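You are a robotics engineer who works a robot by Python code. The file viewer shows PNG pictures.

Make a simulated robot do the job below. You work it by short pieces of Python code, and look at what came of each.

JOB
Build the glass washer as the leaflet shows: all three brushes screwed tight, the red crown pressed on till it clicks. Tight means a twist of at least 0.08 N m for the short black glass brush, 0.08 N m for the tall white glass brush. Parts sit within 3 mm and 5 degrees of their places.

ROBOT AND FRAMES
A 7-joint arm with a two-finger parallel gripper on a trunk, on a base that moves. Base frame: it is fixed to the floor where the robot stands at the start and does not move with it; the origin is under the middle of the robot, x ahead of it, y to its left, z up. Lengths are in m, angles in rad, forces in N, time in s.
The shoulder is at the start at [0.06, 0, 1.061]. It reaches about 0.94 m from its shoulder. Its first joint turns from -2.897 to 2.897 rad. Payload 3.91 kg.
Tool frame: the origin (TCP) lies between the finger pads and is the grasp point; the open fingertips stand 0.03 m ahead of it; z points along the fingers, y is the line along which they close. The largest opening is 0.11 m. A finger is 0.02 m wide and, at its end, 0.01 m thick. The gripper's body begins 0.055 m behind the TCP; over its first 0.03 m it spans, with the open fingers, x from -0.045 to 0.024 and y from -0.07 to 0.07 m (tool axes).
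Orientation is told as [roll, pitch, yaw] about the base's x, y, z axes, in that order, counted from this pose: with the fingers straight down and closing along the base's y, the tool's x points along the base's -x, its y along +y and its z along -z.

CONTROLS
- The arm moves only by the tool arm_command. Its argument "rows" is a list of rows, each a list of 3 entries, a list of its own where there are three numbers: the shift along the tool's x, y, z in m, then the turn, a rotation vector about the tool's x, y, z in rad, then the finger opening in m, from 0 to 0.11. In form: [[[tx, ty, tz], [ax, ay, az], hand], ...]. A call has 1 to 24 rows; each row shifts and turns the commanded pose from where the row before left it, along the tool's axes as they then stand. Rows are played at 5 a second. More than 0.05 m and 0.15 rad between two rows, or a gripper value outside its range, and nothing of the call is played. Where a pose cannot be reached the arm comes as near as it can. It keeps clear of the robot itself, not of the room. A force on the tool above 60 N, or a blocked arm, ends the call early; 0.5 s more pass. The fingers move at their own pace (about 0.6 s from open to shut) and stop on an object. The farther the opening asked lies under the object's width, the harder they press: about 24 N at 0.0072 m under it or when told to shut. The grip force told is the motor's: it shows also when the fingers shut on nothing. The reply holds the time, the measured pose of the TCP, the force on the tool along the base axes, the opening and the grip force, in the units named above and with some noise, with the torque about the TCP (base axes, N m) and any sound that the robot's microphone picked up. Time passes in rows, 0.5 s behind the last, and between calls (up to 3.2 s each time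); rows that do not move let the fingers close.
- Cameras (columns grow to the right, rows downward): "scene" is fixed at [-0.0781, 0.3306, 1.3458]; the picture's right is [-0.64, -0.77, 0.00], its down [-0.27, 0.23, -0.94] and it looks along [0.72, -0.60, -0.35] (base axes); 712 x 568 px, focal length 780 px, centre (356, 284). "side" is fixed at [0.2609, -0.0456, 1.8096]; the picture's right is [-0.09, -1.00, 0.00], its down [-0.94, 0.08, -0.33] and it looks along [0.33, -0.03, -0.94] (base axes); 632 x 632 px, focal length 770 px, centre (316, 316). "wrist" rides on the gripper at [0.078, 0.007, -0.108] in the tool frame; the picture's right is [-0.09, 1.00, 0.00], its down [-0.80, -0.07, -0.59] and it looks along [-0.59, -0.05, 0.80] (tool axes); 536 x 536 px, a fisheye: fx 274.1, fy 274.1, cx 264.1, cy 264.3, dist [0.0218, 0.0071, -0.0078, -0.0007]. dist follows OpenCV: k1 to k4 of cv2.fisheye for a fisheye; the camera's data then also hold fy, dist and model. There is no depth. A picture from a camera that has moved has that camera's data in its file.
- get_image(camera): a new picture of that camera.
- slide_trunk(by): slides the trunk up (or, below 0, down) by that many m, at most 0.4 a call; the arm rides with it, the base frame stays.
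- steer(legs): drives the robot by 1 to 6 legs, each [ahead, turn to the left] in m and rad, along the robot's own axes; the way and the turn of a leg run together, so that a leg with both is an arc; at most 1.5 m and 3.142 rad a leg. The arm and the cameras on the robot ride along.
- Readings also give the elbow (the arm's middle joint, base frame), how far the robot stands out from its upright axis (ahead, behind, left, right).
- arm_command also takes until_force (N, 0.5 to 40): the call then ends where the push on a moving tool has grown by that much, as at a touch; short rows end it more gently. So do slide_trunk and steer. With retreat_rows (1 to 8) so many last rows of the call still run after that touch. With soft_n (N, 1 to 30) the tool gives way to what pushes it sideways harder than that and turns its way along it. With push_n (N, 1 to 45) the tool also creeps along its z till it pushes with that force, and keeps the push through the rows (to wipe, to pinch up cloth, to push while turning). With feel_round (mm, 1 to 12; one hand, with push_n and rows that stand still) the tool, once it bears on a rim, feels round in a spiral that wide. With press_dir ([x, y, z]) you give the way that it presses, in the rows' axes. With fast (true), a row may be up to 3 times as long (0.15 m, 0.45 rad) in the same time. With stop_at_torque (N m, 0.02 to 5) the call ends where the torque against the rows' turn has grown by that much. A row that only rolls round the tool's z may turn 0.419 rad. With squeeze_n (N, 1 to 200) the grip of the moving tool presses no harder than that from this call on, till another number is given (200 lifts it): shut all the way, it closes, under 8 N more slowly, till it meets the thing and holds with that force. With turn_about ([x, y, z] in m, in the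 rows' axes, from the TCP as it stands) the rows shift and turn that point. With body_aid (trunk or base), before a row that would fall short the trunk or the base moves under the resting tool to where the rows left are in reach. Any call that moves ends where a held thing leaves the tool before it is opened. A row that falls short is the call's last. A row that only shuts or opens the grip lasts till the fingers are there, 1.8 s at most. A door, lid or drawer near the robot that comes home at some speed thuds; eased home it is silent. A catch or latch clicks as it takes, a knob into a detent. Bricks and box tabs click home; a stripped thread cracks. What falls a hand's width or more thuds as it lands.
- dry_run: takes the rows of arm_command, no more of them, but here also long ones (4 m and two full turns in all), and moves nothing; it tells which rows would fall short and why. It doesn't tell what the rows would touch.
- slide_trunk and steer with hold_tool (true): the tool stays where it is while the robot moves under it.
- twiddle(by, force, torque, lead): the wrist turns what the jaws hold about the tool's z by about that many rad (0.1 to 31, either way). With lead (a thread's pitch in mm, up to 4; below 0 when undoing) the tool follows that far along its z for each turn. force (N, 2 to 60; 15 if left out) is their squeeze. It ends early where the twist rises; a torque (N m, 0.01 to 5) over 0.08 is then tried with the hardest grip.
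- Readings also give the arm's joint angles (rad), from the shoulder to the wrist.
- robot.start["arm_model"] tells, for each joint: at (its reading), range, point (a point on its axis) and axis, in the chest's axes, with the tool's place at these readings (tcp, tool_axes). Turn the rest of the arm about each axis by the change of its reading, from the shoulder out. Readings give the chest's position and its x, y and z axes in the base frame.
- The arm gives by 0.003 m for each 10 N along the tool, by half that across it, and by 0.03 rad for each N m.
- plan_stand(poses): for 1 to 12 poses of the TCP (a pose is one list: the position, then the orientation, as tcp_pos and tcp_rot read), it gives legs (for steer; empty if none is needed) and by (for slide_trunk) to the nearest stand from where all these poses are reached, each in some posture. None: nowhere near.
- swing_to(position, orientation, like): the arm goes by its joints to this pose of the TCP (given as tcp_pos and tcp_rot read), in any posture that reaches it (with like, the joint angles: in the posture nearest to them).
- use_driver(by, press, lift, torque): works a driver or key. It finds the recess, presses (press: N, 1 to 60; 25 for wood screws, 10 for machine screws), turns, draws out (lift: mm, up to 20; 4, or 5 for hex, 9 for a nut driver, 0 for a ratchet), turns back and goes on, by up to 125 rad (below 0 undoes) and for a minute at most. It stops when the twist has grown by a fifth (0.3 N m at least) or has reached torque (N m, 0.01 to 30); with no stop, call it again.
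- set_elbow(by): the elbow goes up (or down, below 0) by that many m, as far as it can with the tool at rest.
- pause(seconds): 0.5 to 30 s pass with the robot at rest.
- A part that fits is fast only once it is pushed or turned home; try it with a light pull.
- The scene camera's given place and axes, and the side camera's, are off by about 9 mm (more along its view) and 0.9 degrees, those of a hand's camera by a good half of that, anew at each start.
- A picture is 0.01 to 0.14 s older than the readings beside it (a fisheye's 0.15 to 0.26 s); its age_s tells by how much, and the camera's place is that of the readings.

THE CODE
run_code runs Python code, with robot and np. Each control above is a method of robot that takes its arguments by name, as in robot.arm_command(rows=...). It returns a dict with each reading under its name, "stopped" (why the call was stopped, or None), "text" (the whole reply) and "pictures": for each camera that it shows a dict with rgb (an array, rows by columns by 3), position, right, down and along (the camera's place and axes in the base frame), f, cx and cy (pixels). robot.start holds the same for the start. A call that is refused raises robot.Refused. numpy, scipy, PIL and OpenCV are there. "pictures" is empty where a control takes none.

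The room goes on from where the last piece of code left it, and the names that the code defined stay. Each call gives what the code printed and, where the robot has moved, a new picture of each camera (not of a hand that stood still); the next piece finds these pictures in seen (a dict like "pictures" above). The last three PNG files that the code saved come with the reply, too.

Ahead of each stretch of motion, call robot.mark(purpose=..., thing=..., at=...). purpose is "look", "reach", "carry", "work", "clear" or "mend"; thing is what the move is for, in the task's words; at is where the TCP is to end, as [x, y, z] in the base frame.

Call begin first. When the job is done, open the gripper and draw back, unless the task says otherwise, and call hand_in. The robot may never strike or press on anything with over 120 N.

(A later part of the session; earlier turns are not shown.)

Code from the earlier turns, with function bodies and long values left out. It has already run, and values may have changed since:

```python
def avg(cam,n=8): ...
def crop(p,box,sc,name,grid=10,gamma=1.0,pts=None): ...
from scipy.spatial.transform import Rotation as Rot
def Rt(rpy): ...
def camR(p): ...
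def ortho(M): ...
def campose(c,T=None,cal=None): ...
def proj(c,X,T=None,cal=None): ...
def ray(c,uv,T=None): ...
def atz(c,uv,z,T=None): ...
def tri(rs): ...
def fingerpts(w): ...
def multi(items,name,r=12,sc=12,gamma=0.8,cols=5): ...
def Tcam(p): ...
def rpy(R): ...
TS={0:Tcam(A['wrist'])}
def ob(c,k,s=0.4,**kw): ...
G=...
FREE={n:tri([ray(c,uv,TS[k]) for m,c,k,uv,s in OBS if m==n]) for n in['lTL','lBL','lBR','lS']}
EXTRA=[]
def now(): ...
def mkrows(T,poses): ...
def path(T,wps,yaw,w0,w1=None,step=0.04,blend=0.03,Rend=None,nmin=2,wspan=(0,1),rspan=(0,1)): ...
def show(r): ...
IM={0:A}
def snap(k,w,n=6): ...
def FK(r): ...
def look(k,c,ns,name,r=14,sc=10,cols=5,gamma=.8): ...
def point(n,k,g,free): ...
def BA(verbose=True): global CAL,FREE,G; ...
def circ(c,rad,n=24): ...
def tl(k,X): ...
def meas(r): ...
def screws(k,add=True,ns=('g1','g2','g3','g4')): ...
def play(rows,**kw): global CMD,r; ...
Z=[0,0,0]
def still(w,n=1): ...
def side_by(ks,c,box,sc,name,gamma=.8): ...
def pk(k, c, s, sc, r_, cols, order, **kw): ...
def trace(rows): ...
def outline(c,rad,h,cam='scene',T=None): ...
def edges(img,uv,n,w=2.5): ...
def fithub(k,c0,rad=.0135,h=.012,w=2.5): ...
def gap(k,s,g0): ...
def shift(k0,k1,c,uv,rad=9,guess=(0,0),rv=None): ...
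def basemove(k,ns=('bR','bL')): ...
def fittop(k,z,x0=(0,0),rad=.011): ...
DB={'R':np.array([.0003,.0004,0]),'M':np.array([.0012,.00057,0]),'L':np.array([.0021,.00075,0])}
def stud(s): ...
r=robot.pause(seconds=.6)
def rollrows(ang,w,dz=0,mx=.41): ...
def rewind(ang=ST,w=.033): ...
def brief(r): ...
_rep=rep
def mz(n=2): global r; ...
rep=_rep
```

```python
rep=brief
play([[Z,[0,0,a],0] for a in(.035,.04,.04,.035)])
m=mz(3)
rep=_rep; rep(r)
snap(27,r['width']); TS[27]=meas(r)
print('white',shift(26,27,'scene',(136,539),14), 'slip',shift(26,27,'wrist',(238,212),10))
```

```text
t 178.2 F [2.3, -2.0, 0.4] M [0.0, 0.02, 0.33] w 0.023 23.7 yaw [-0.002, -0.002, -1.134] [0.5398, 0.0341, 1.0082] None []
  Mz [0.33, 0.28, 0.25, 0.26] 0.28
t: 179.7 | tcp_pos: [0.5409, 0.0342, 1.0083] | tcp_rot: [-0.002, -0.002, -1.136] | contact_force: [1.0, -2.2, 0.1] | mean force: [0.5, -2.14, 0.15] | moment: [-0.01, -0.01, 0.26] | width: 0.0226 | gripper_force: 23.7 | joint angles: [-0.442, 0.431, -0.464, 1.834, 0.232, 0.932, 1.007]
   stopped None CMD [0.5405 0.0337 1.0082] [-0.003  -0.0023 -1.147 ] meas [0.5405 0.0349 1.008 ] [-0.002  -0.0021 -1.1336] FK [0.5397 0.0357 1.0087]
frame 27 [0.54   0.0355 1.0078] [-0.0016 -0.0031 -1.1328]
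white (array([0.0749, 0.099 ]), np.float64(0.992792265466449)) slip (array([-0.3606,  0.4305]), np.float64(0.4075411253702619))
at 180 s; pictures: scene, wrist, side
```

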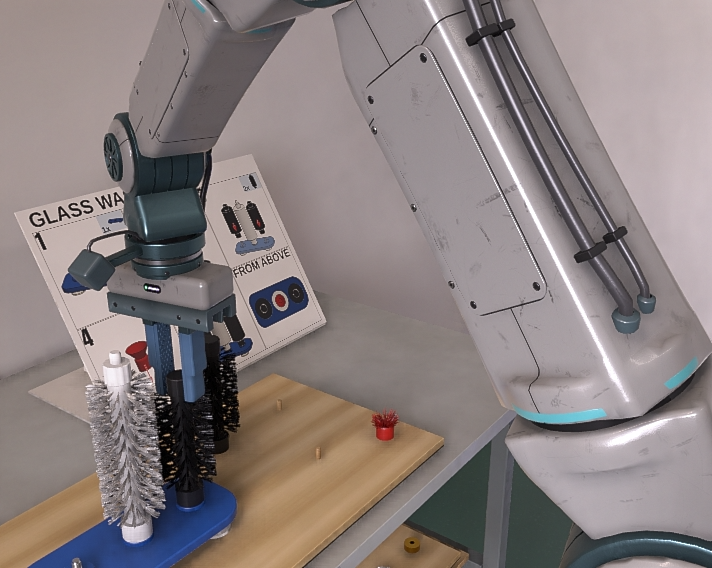

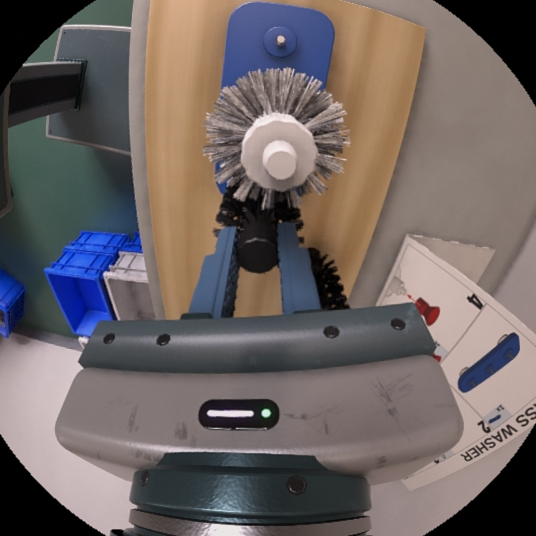

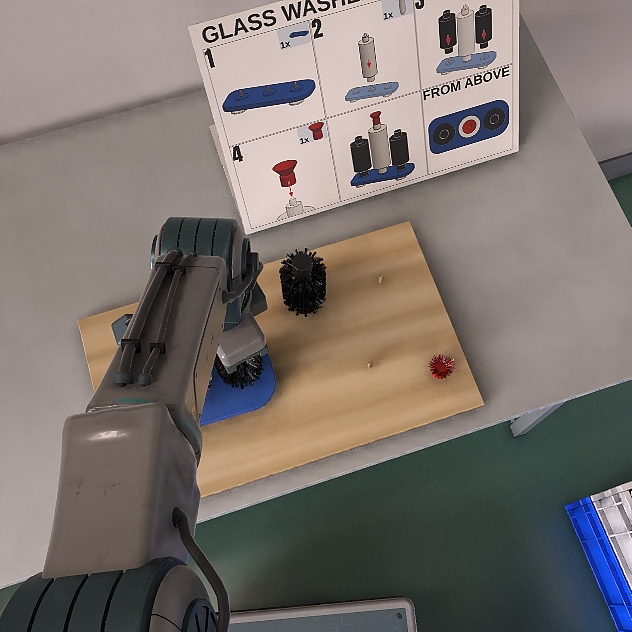

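```python
robot.mark(purpose='clear',thing='short black glass brush',at=[0.5405,0.034,1.05])
CMD=(np.array([.5405,.0345,1.0082]),Rt([-.0025,-.002,-1.147]))
tgt=np.array([G['B1x'],G['B1y'],1.022])
rep=brief
play(still(.034,1))
robot.mark(purpose='reach',thing='short black glass brush',at=[float(G['B1x']),float(G['B1y']),0.983])
rows=path(CMD,[(CMD[0][0],CMD[0][1],1.062),(tgt[0],tgt[1],1.055),tgt],0.5,.034,.042,step=.025,blend=.03,wspan=(.4,.45),rspan=(.1,.97))
d=robot.dry_run(rows=rows)['text']; print(len(rows),d); assert d.startswith('every')
play(rows); rep=_rep
r=robot.pause(seconds=.5); rep(r)
snap(28,r['width']); TS[28]=meas(r)
O28=['B1t','Ct','NR','FR','FL','lBL','lBR','sL']
look(28,'wrist',O28,'b.png',r=25,sc=7,cols=4)
crop(IM[28]['side'],(100,310,290,460),7,'a.png',gamma=.8)
crop(IM[28]['scene'],(40,330,250,568),5,'c.png',gamma=.8)
```

```text
t 180.2 F [0.1, 0.3, -0.1] M [-0.01, -0.01, -0.02] w 0.0335 0.1 yaw [-0.001, -0.001, -1.142] [0.5402, 0.0359, 1.0095] None []
19 every row is in reach
t 184.3 F [-0.3, 0.0, -0.7] M [0.01, -0.02, 0.01] w 0.0417 0.1 yaw [-0.003, -0.003, 0.503] [0.6362, -0.0505, 1.0202] None []
t: 184.8 | tcp_pos: [0.6363, -0.0505, 1.0203] | tcp_rot: [-0.003, -0.003, 0.503] | contact_force: [0.4, -0.4, 0.1] | mean force: [-0.04, -0.08, -0.35] | moment: [0.0, -0.04, 0.0] | width: 0.0417 | gripper_force: 0.1 | joint angles: [0.003, 0.613, -0.127, 1.433, 0.08, 1.098, -0.651]
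   stopped None CMD [ 0.6357 -0.0528  1.022 ] [0.  0.  0.5] meas [ 0.636  -0.0511  1.0207] [-0.003  -0.0021  0.5055] FK [ 0.6359 -0.0499  1.0215]
frame 28 [ 0.6358 -0.0518  1.0212] [-0.0029 -0.0023  0.5059]
B1t [257.2 224. ] box 232 199
Ct [144.9  22.1] box 120 -3
NR [128.2 -20.4] box 103 -45
FR [116.1 204.7] box 91 180
FL [442.8 259.6] box 418 235
lBL [277.8 260.2] box 253 235
lBR [ 25.5 225.8] box 1 201
sL [475.6 167.9] box 451 143
at 185 s; pictures: scene, wrist, side, b.png, a.png, c.png
```

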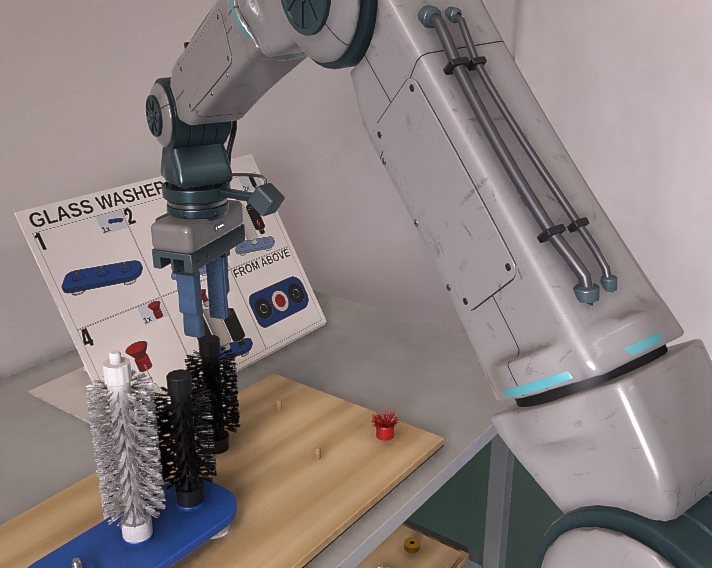

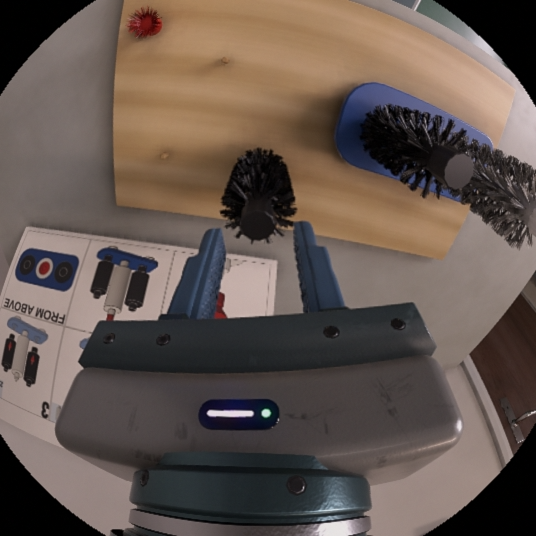

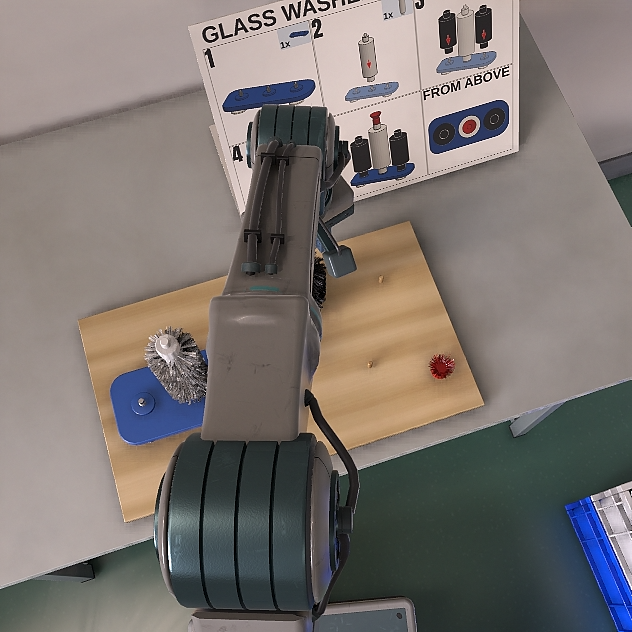

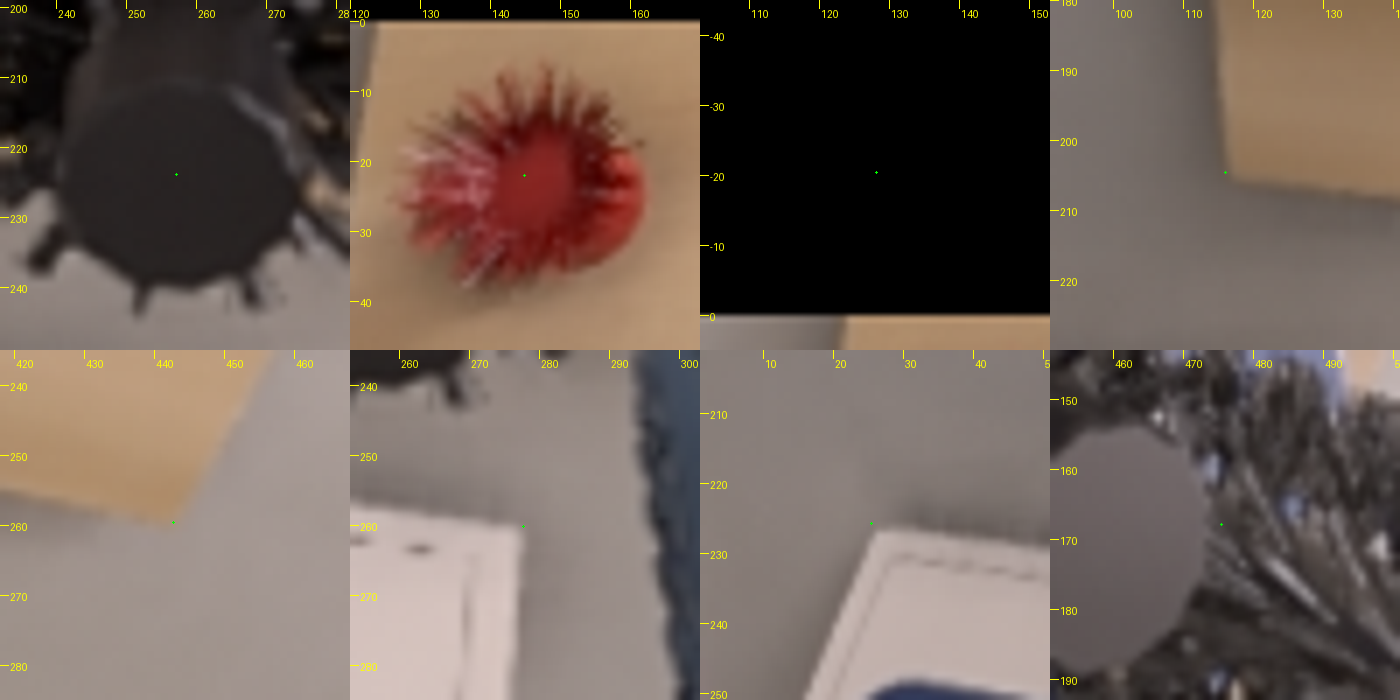

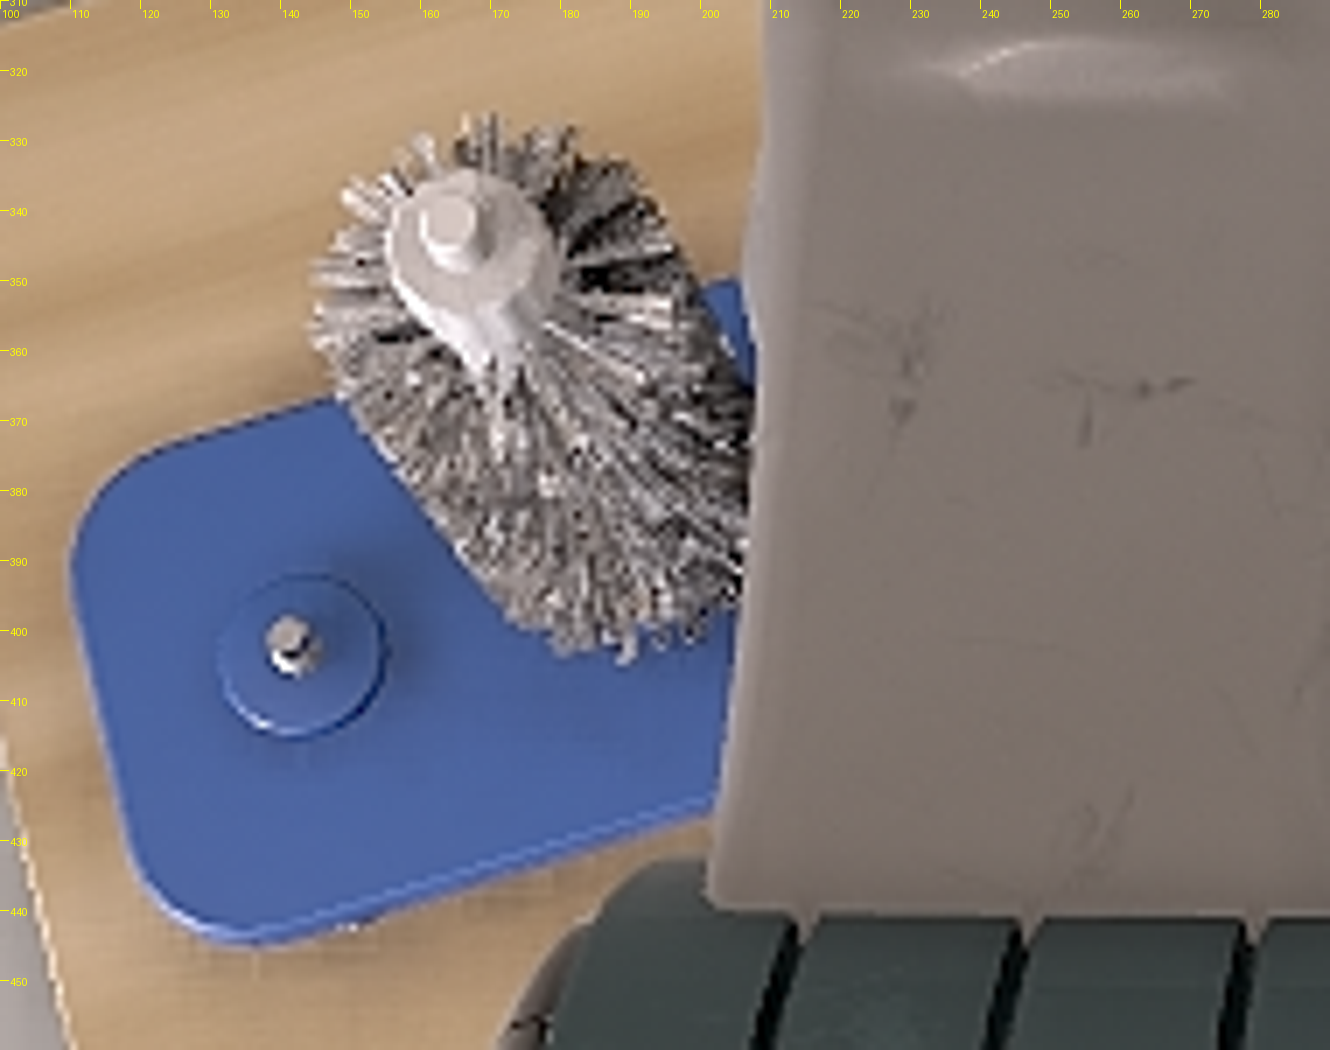

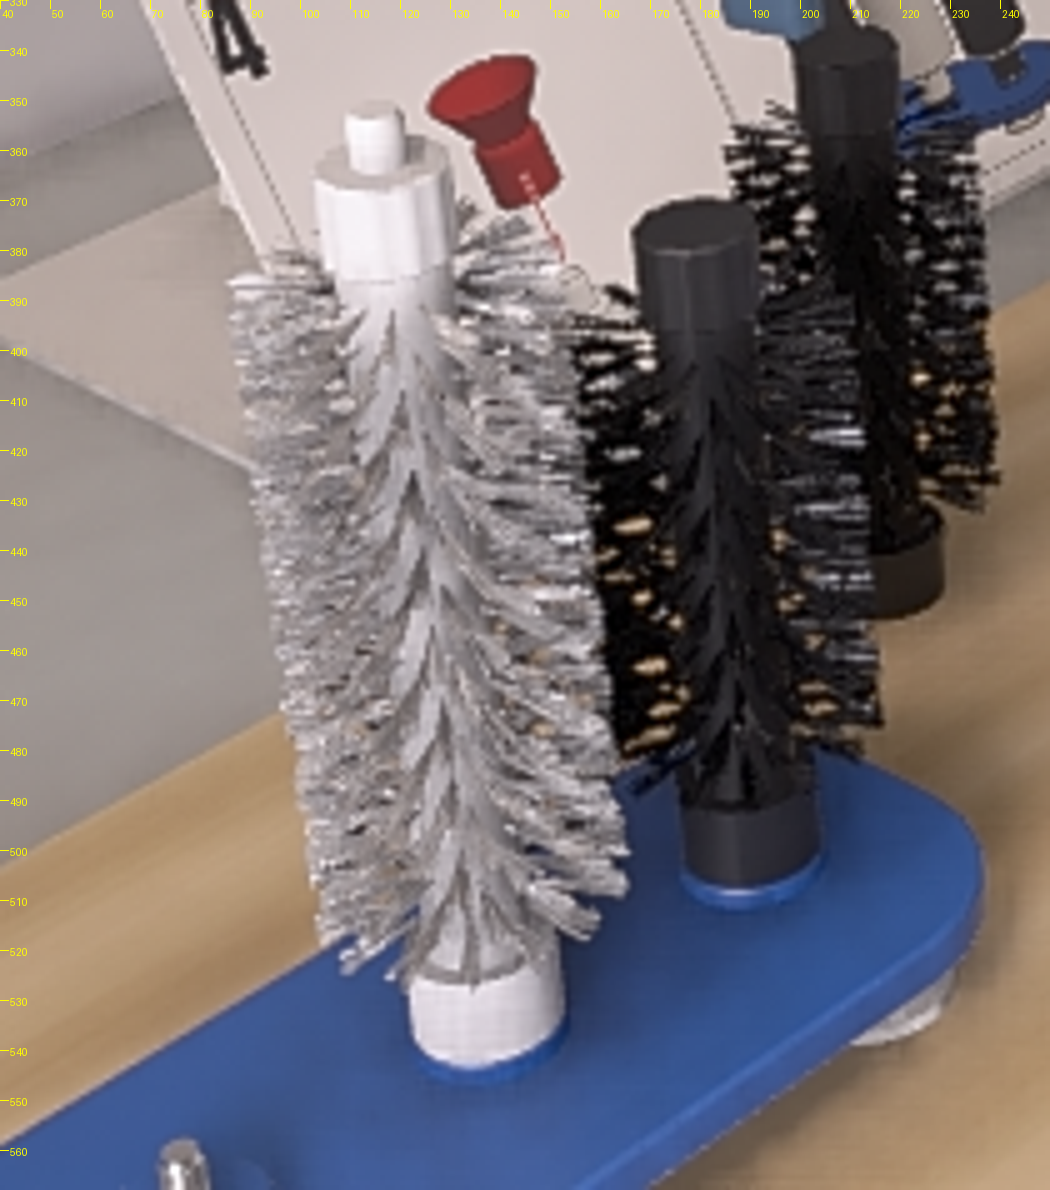

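```python
pk(28,'wrist',.45,7,25,4,O28,B1t=(178,189),Ct=(534,180),FR=(1228,180),FL=(173,529),lBL=(523,528),lBR=(875,529))
BA(False)
bm=basemove(28,('bL',)); DB['L']=bm['bL']
print('scene L',shift(0,28,'scene',(76,562),6,rv=4),proj('scene',stud('L'))-proj('scene',point('sL',0,G,FREE)))
print('offset',point('B1t',28,G,FREE)-TS[28][0],rpy(TS[28][1]),stud('L'))
CMD=(TS[28][0]*.7+CMD[0]*.3,Rt([-.0015,-.001,.5]))
tgt=point('B1t',28,G,FREE)+[0,0,.0105]
play(path(CMD,[tgt],.6,.042,.042,step=.014))
r=robot.pause(seconds=.5); rep(r)
snap(29,r['width']); TS[29]=meas(r)
w=fittop(29,TS[29][0][2]-point('B1t',28,G,FREE)[2])
```

```text
bL side px [ 1.0446 -2.3667] 0.85 mm [ 2.9616 -1.3505  0.    ]
scene L (array([ 0.2873, -2.3118]), np.float64(0.9702168593834962)) [ 0.1995 -2.4544]
offset [ 0.0006 -0.0011 -0.0471] [-0.0033 -0.0018  0.506 ] [0.5117 0.1629 0.868 ]
t: 186.1 | tcp_pos: [0.6363, -0.0532, 0.985] | tcp_rot: [0.005, 0.001, 0.598] | contact_force: [-0.8, -0.3, 1.1] | moment: [0.02, 0.0, 0.0] | width: 0.0417 | gripper_force: 0.0 | joint angles: [0.028, 0.658, -0.099, 1.463, 0.073, 1.03, -0.745] | joints allow a turn about the tool's z of: [4.363, -2.967]
   stopped None CMD [ 0.6358 -0.0528  0.984 ] [0.  0.  0.6] meas [ 0.6366 -0.0537  0.9846] [0.0046 0.0013 0.6002] FK [ 0.6363 -0.0532  0.9852]
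t: 186.6 | tcp_pos: [0.6363, -0.0531, 0.9852] | tcp_rot: [0.005, 0.001, 0.598] | contact_force: [0.2, 0.3, -0.7] | mean force: [0.21, -0.1, 0.13] | moment: [-0.02, 0.0, 0.01] | width: 0.0417 | gripper_force: 0.1 | joint angles: [0.028, 0.658, -0.099, 1.463, 0.073, 1.03, -0.745]
   stopped None CMD [ 0.6358 -0.0528  0.984 ] [0.  0.  0.6] meas [ 0.6366 -0.0535  0.9848] [0.0046 0.0013 0.6001] FK [ 0.6364 -0.0531  0.9851]
frame 29 [ 0.637  -0.054   0.9844] [ 0.0034 -0.0001  0.6019]
top in tool mm [-0.6148  0.7384 11.6228] world [0.0904 0.9566 0.0026]
at 187 s; pictures: scene, wrist, side, a.png
```

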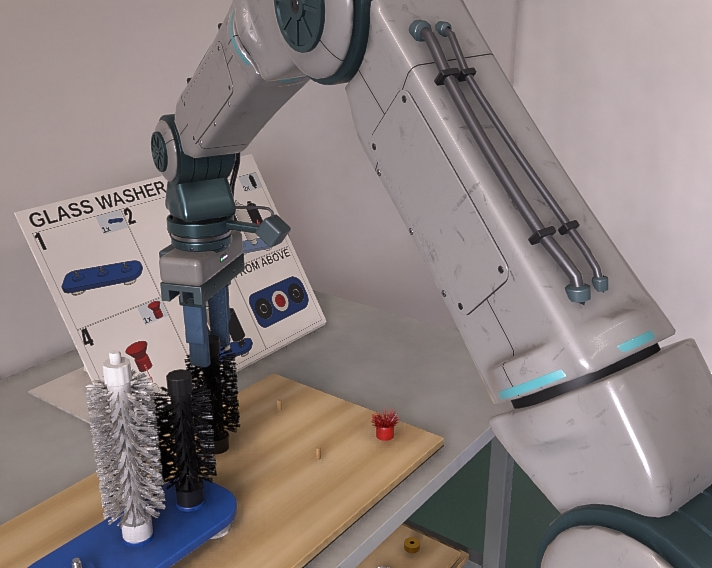

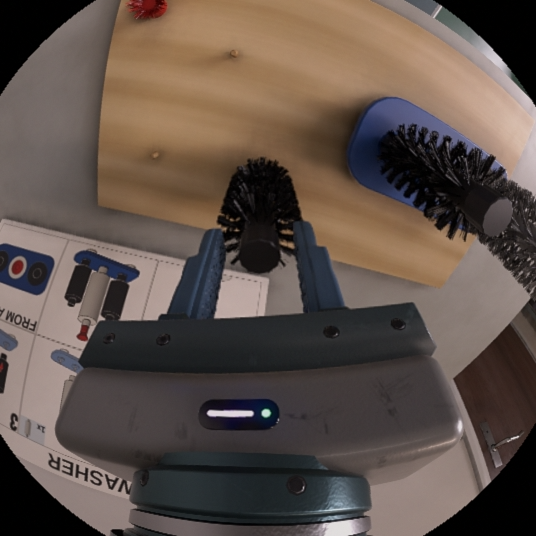

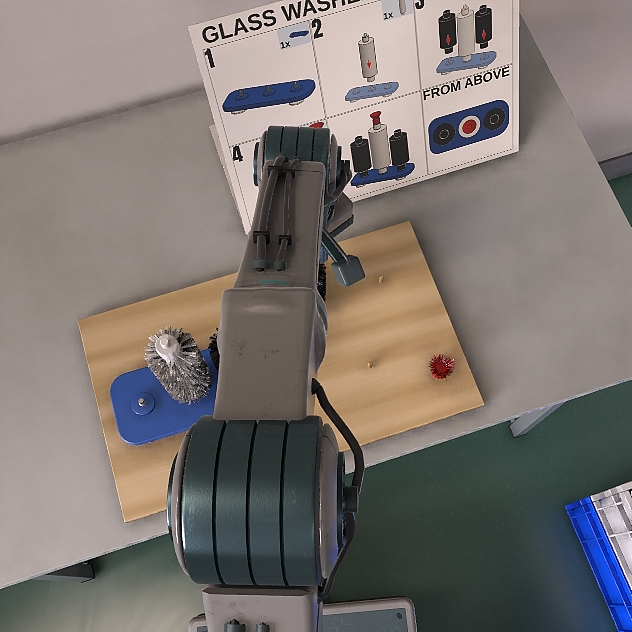

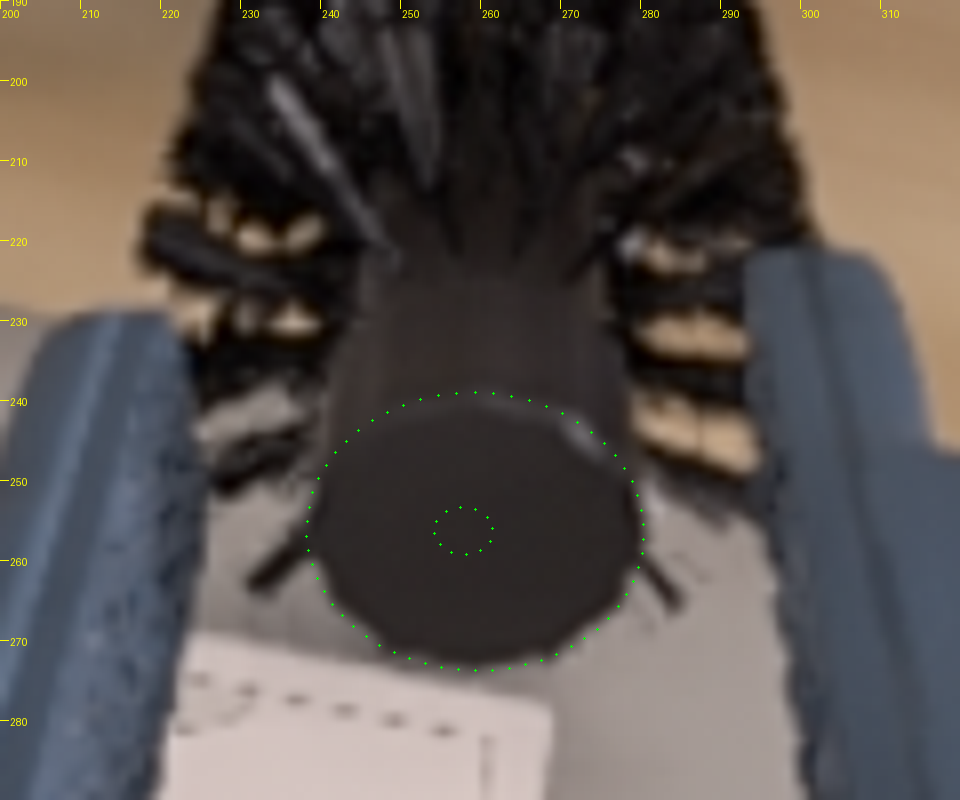

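```python
CMD=(np.array([.6362,-.0532,.9845]),Rt([.002,.0005,.6]))
rep=brief
play(mkrows(CMD,[(CMD[0]+[0,.0006,-.0005],Rt([0,0,.6]),.032)])+still(.032)+still(0,4),squeeze_n=200)
snap(30,r['width']); TS[30]=meas(r); LB=TS[30][0][2]-G['zb']; print(LB,rpy(TS[30][1])); w=fittop(30,LB-G['hB'])
assert 0.02<r['width']<0.025
robot.mark(purpose='carry',thing='short black glass brush',at=[0.5117,0.1629,1.012])
play([[[0,0,-d],Z,0] for d in(.001,.002,.003,.004,.004,.005)])
snap(31,r['width']); TS[31]=meas(r); d,q=shift(30,31,'wrist',(258,250),22); print('slip',d,q)
assert 0.02<r['width']<0.025 and np.abs(d).max()<1 and not r['stopped']
tgt=stud('L')+[0,0,LB+.007]
rows=path(CMD,[(CMD[0][0],CMD[0][1],1.04),(.625,.205,1.05),(tgt[0],tgt[1],1.052),tgt],2.45,0,step=.026,blend=.075,rspan=(.04,.96))
tr=trace(rows); print(len(rows),np.hypot(tr[:,0]-.5265,tr[:,1]-.0987).round(3),np.hypot(tr[:,0]-.5405,tr[:,1]-.0345).min())
d=robot.dry_run(rows=rows)['text']; print(d); assert d.startswith('every') and np.hypot(tr[:,0]-.5265,tr[:,1]-.0987).min()>.065
play(rows); rep=_rep
r=robot.pause(seconds=.5); rep(r)
snap(32,r['width']); TS[32]=meas(r)
c=tl(32,(0,0,LB)); x,e=fithub(32,c); print('hub',x,e,'axis',c,'stud',stud('L'))
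C=np.r_[circ(stud('L')+[0,0,c[2]-stud('L')[2]],.0138)]
crop(IM[32]['scene'],(35,505,125,568),12,'a.png',gamma=0.6,pts=proj('scene',C))
O32=['pin','NL','NR','FR','FL','lBL']
look(32,'wrist',O32,'b.png',r=25,sc=8,cols=3)
```

```text
t 188.1 F [-0.9, 0.3, 1.5] M [0.02, 0.09, 0.01] w 0.0229 23.7 yaw [0.004, 0.003, 0.598] [0.637, -0.053, 0.9842] None []
frame 30 [ 0.6371 -0.0522  0.9844] [0.0015 0.0009 0.6023]
0.15395073360666034 [0.0029 0.0021 0.6007]
top in tool mm [-1.9584 -0.2456 11.3665] world [ 1.7544  0.9043 -0.0047]
t 189.7 F [-0.6, 0.7, 0.0] M [-0.02, 0.01, 0.01] w 0.0229 24.2 yaw [0.0, 0.001, 0.599] [0.6373, -0.052, 1.0026] None []
frame 31 [ 0.6365 -0.0523  1.0038] [-0.0008  0.0009  0.6025]
slip [ 0.0303 -0.1585] 0.9571122486444814
20 [0.187 0.187 0.183 0.171 0.154 0.137 0.122 0.11  0.104 0.104 0.109 0.116 0.118 0.106 0.088 0.075 0.068 0.066 0.066 0.066] 0.09182666678520252
every row is in reach
t 194.2 F [0.7, 0.0, -0.2] M [-0.01, 0.0, -0.01] w 0.0229 24.1 yaw [-0.004, 0.003, 2.452] [0.5106, 0.1642, 1.029] None []
t: 194.7 | tcp_pos: [0.5105, 0.1643, 1.0286] | tcp_rot: [-0.004, 0.001, 2.45] | contact_force: [-0.1, 0.1, -1.3] | mean force: [-0.21, 0.06, -0.75] | moment: [0.0, -0.01, 0.01] | width: 0.0229 | gripper_force: 24.0 | joint angles: [-0.066, 0.382, 0.351, 1.819, -0.157, 0.963, -1.969]
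   stopped None CMD [0.5117 0.1629 1.029 ] [0.   0.   2.45] meas [0.5107 0.164  1.029 ] [-0.0041  0.0013  2.4513] FK [0.511  0.1635 1.0287]
frame 32 [0.5108 0.1636 1.0294] [-0.0044  0.0007  2.452 ]
hub [0.5119 0.1643 0.0136] 0.2869664128704786 axis [0.5112 0.1643 0.875 ] stud [0.5117 0.1629 0.868 ]
pin [349.5 179.8] box 325 155
NL [320.7 252.1] box 296 227
NR [514.9   3.4] box 490 -22
FR [ 342.8 -125.9] box 318 -151
FL [132.  150.2] box 107 125
lBL [196.7 -54.2] box 172 -79
at 195 s; pictures: scene, wrist, side, a.png, b.png
```

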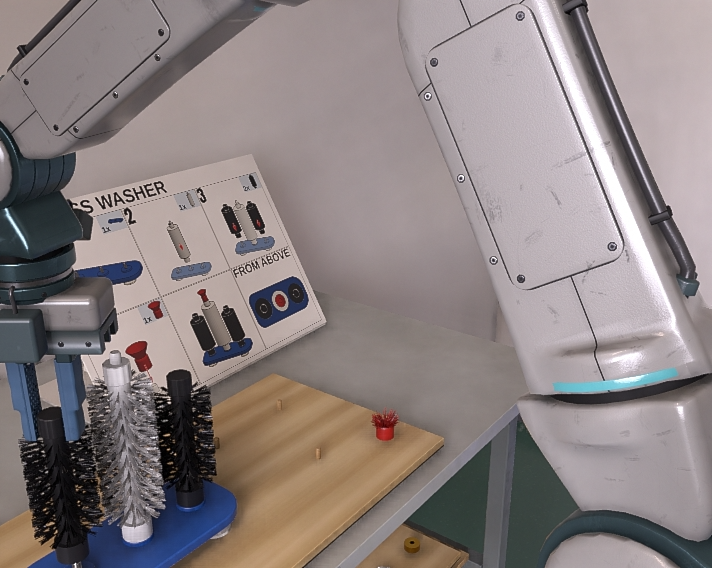

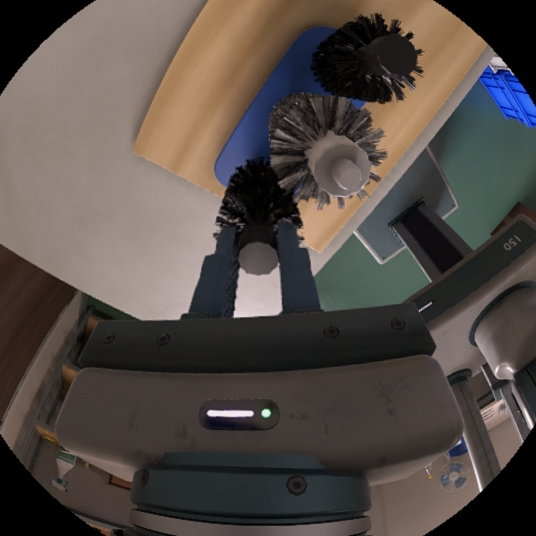

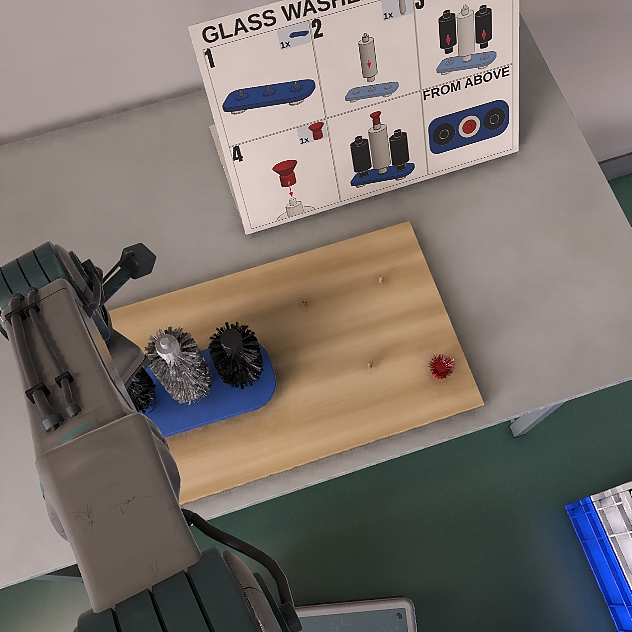

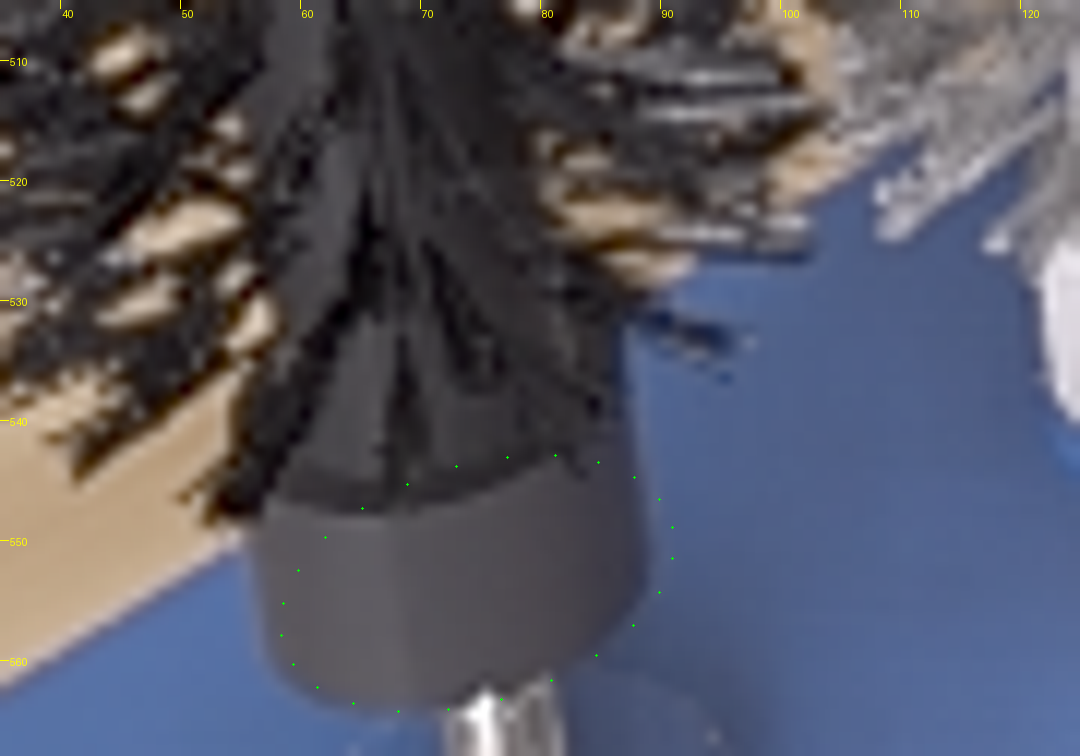

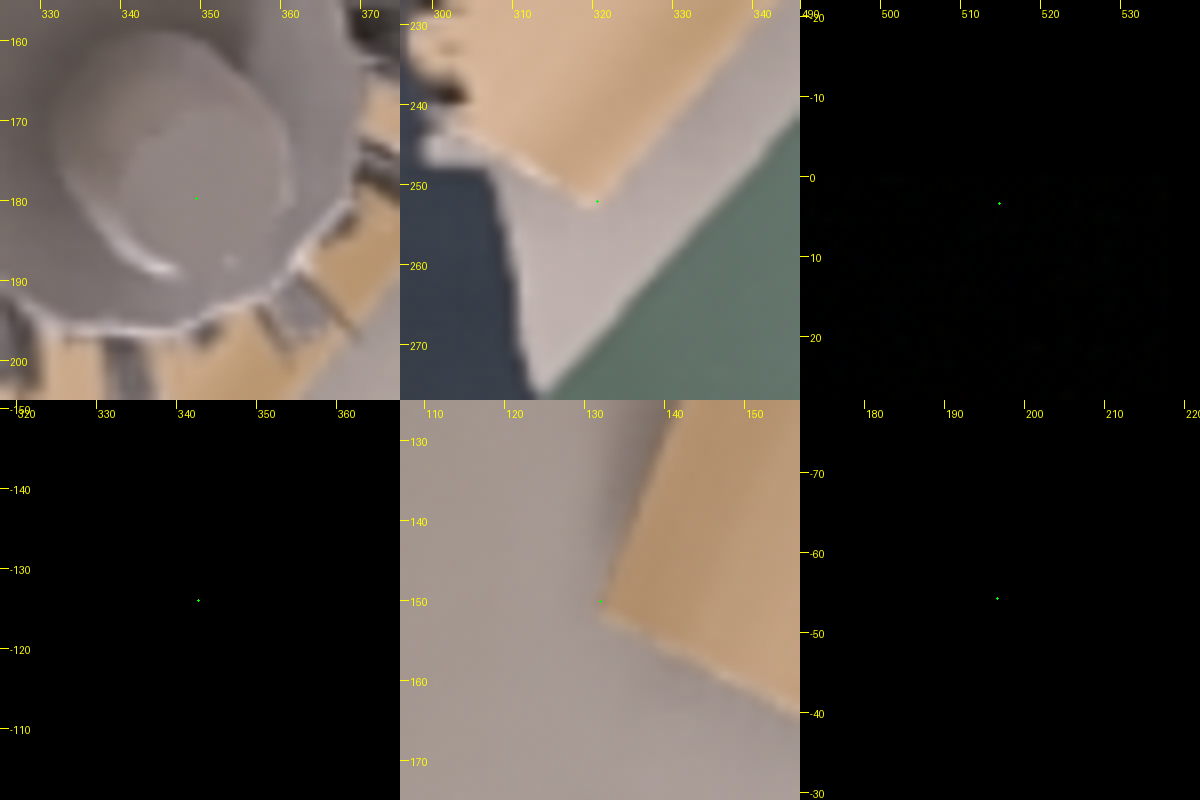

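```python
w=fittop(32,LB-G['hB'])
pk(32,'wrist',.45,8,25,3,O32,NL=(596,208),FL=(599,616))
FREE['pin2']=FREE['pin']+[.001,-.002,0]
d,q=shift(12,32,'side',(163,344),9); print(d,q); ob('side',0,.3,pin2=np.array([162.5,342.2])+d)
d,q=shift(12,28,'scene',(113,360),9); print(d,q); ob('scene',0,.4,pin2=np.array([112.8,353])+d)
ob('wrist',32,1.0,pin2=(350.5,179.3))
EXTRA.append(lambda g,f:(f['pin2'][2]-f['pin'][2])/.0002)
BA(False)
print('pin2',FREE['pin2'],'stud',stud('L'),'tcp',TS[32][0],rpy(TS[32][1]))
for k in(29,30):
    c=point('B1b',0,G,FREE); print('B1 hub shift',shift(28,k,'scene',(222,448),6))
bt=TS[30][1].T@(point('B1b',0,G,FREE)-TS[30][0]); print('bottom in tool',bt)
print('bottom-stud',(tl(32,bt)-stud('L'))*1000,'top-stud',(tl(32,(0,0,.01))+w-stud('L'))*1000)
c=tl(32,(0,0,LB)); x,e=fithub(32,c); print('scene hub-stud',(x[:2]-stud('L')[:2])*1000,x[2],e)
c=tl(18,(0,0,.1528)); x,e=fithub(18,c,w=1.5); print('bias when engaged',(x[:2]-stud('R')[:2])*1000,x[2],e)
```

```text
top in tool mm [-1.7968  0.045  11.1269] world [-1.4141  1.1094 -0.0026]
[ 2.2421 -1.1092] 0.6577256502630769
[ 2.0525 -1.0776] 0.9482915812833582
pin2 [0.5255 0.0989 1.048 ] stud [0.5114 0.1633 0.8679] tcp [0.5112 0.163  1.0289] [-0.0042  0.0015  2.4508]
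B1 hub shift (array([0.0012, 0.0068]), np.float64(0.9992548017000716))
B1 hub shift (array([ 0.081 , -0.3445]), np.float64(0.9925256330703421))
bottom in tool [0.0007 0.0003 0.1541]
bottom-stud [ 0.7495 -0.626   6.7805] top-stud [ -1.5867   0.7796 150.9148]
scene hub-stud [0.2814 1.3341] 0.013586685039057118 0.2892798542711687
bias when engaged [-0.7661  0.109 ] 0.013299110395853861 0.3950377798121877
at 195 s; pictures: a.png
```

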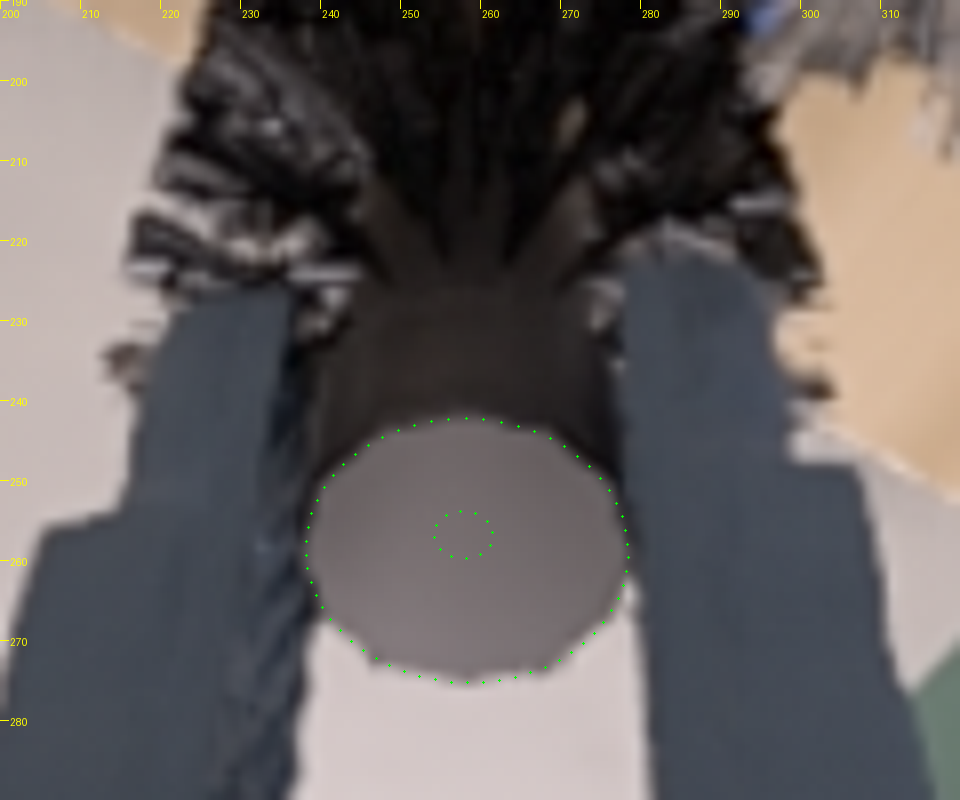

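```python
p0=CMD[0]+[0,-.0012,0]; Rk=CMD[1]
play(mkrows(CMD,[(p0-[0,0,d],CMD[1],0) for d in [.002,.004,.006,.0075,.009,.0105,.012,.0135,.015,.016,.017,.018]]),until_force=3.5)
CMD=(np.array([p0[0],p0[1],meas(r)[0][2]]),Rk)
r=robot.pause(seconds=.6); rep(r)
snap(33,r['width']); TS[33]=meas(r)
print('gap by arm',TS[33][0][2]-LB-G['zb']-G['hboss'])
c=tl(33,(0,0,LB)); C=np.r_[circ(stud('L')+[0,0,c[2]-stud('L')[2]],.0138),circ(stud('L')+[0,0,c[2]+.018-stud('L')[2]],.0138)]
crop(IM[33]['scene'],(35,505,125,568),12,'a.png',gamma=0.6,pts=proj('scene',C))
```

```text
t: 197.6 | tcp_pos: [0.5113, 0.1627, 1.0129] | tcp_rot: [0.001, 0.0, 2.452] | contact_force: [0.6, 1.9, -1.2] | moment: [0.02, 0.03, 0.0] | width: 0.0227 | gripper_force: 23.4 | joint angles: [-0.07, 0.403, 0.346, 1.834, -0.168, 0.93, -1.962] | joints allow a turn about the tool's z of: [5.934, -1.745] | stopped in row 12: the force on the tool changed by as much as was asked; the commanded pose now lies on the row's line, as far along as the tool got
   stopped stopped in row 12: the force on the tool changed by as much as was asked; the commanded pose now lies on the row's line, as far along as the tool got CMD [0.5117 0.1617 1.011 ] [0.   0.   2.45] meas [0.511  0.1622 1.0125] [0.0005 0.001  2.4534] FK [0.5118 0.1634 1.014 ]
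t: 198.2 | tcp_pos: [0.5114, 0.1627, 1.0129] | tcp_rot: [0.001, 0.0, 2.452] | contact_force: [0.2, 2.9, -2.2] | mean force: [0.77, 2.71, -2.43] | moment: [-0.05, 0.08, 0.0] | width: 0.0227 | gripper_force: 23.4 | joint angles: [-0.07, 0.405, 0.347, 1.834, -0.168, 0.93, -1.962]
   stopped None CMD [0.5117 0.1617 1.0125] [0.   0.   2.45] meas [0.5111 0.1622 1.0124] [0.0009 0.0003 2.4538] FK [0.5114 0.164  1.0132]
frame 33 [0.5108 0.1617 1.012 ] [0.0022 0.0003 2.4555]
gap by arm 0.004518207150206049
at 198 s; pictures: scene, wrist, side, a.png
```

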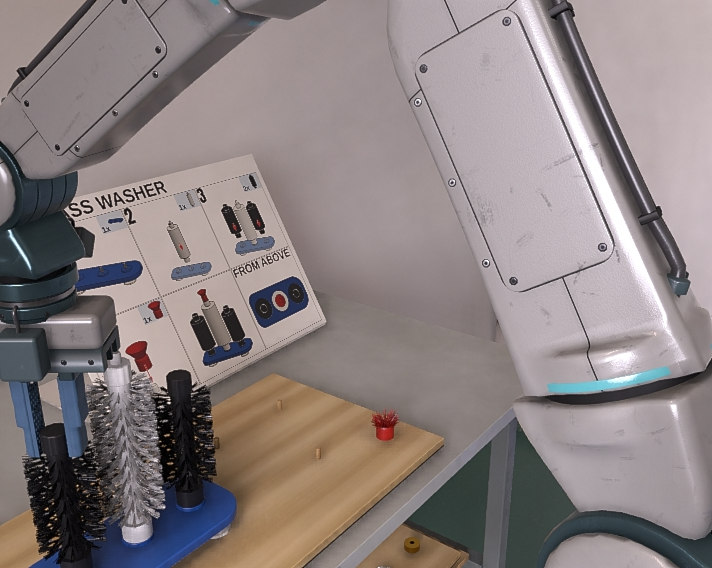

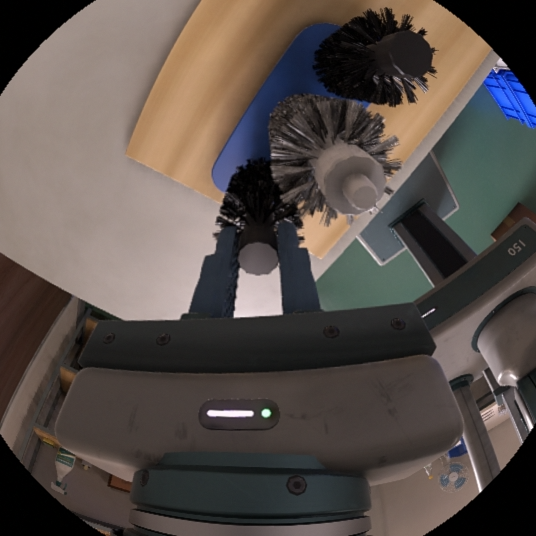

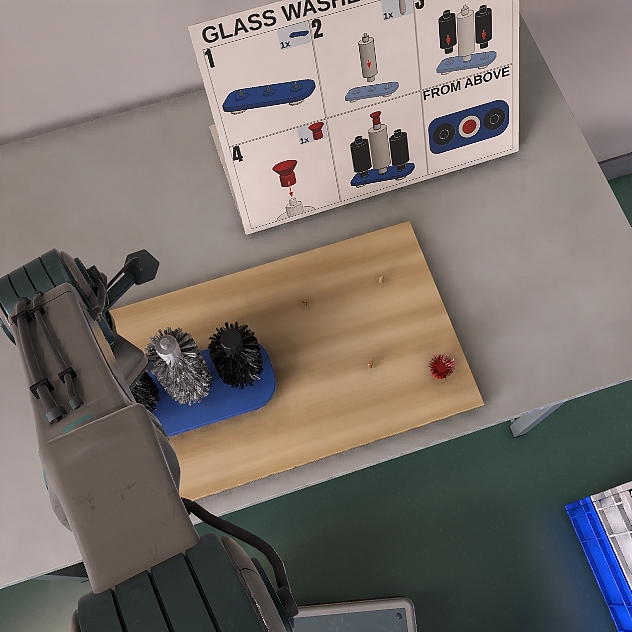

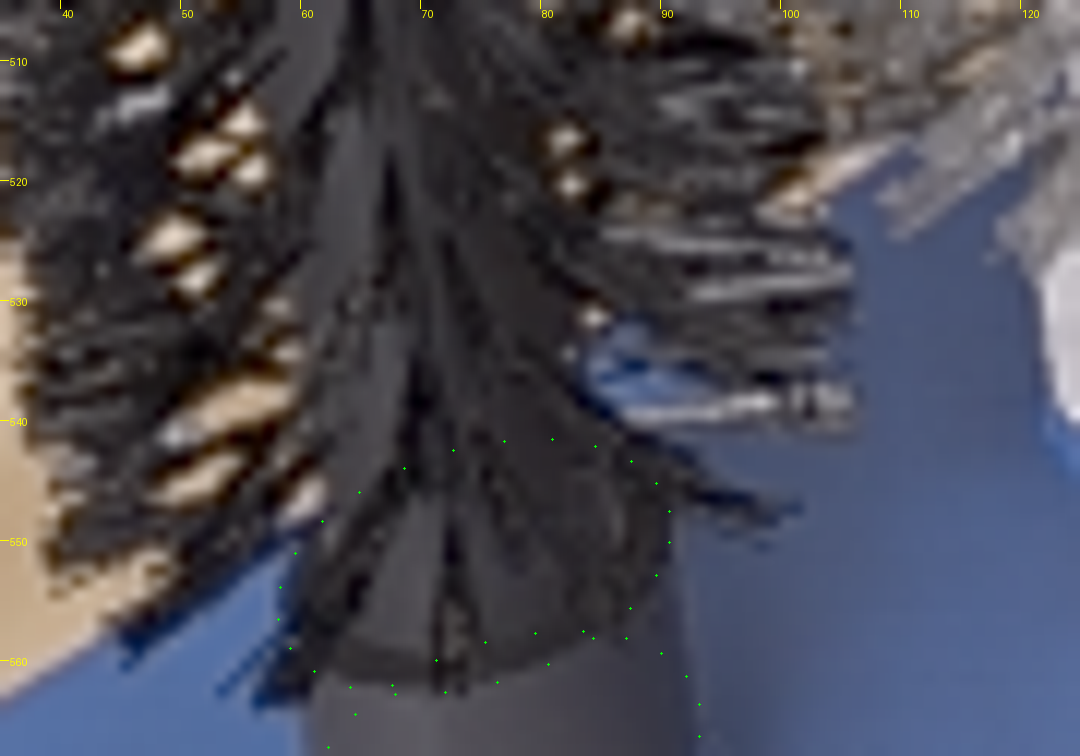

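```python
robot.mark(purpose='work',thing='short black glass brush',at=[0.5111,0.1631,1.008])
S3=4.189; tot=0; AX=np.array([.5111,.1631,0]); ecc=np.array([-.0013,0,0])
def turnrows(ang,w,p1,e,mx):
    base=rollrows(ang,w,0,mx); f=np.cumsum([b[1][2] for b in base])/ang; c0=CMD[0]+CMD[1]@e; ps=[]
    for u in f:
        R=CMD[1]@Rot.from_rotvec([0,0,ang*u]).as_matrix(); ps.append((c0+(p1-c0)*u-R@e,R,w))
    rows=mkrows(CMD,ps)
    for q in rows: q[1][0]=q[1][1]=0
    return rows
rep=brief
play(turnrows(S3,0,AX+[0,0,CMD[0][2]-.0012],ecc,.32),stop_at_torque=.06,squeeze_n=15)
if not r['stopped']:
    tot+=S3
    play(still(.033,1)+turnrows(-S3,.033,AX+[0,0,CMD[0][2]],np.zeros(3),.41)+still(.033,2))
    snap(34,r['width']); TS[34]=meas(r); w=fittop(34,.0098)
    print('white',shift(33,34,'scene',(137,538),14))
    side_by([33,34],'scene',(45,530,105,568),10,'b.png',gamma=.6)
rep=_rep
```

```text
t 201.5 F [-1.4, 1.3, -0.7] M [0.0, -0.02, 0.02] w 0.0227 14.9 yaw [0.002, 0.002, -1.735] [0.5102, 0.1644, 1.0123] None []
t 205.0 F [0.3, 0.0, -0.1] M [0.02, -0.01, -0.01] w 0.0327 0.1 yaw [0.003, -0.001, 2.452] [0.5113, 0.1619, 1.0118] None []
frame 34 [0.5104 0.1629 1.0126] [ 0.0026 -0.0015  2.4557]
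top in tool mm [-1.2398 -0.2945 11.2218] world [-0.771   1.0146  0.0007]
white (array([0.1599, 0.0597]), np.float64(0.9893100993316755))
at 205 s; pictures: scene, wrist, side, a.png, b.png
```

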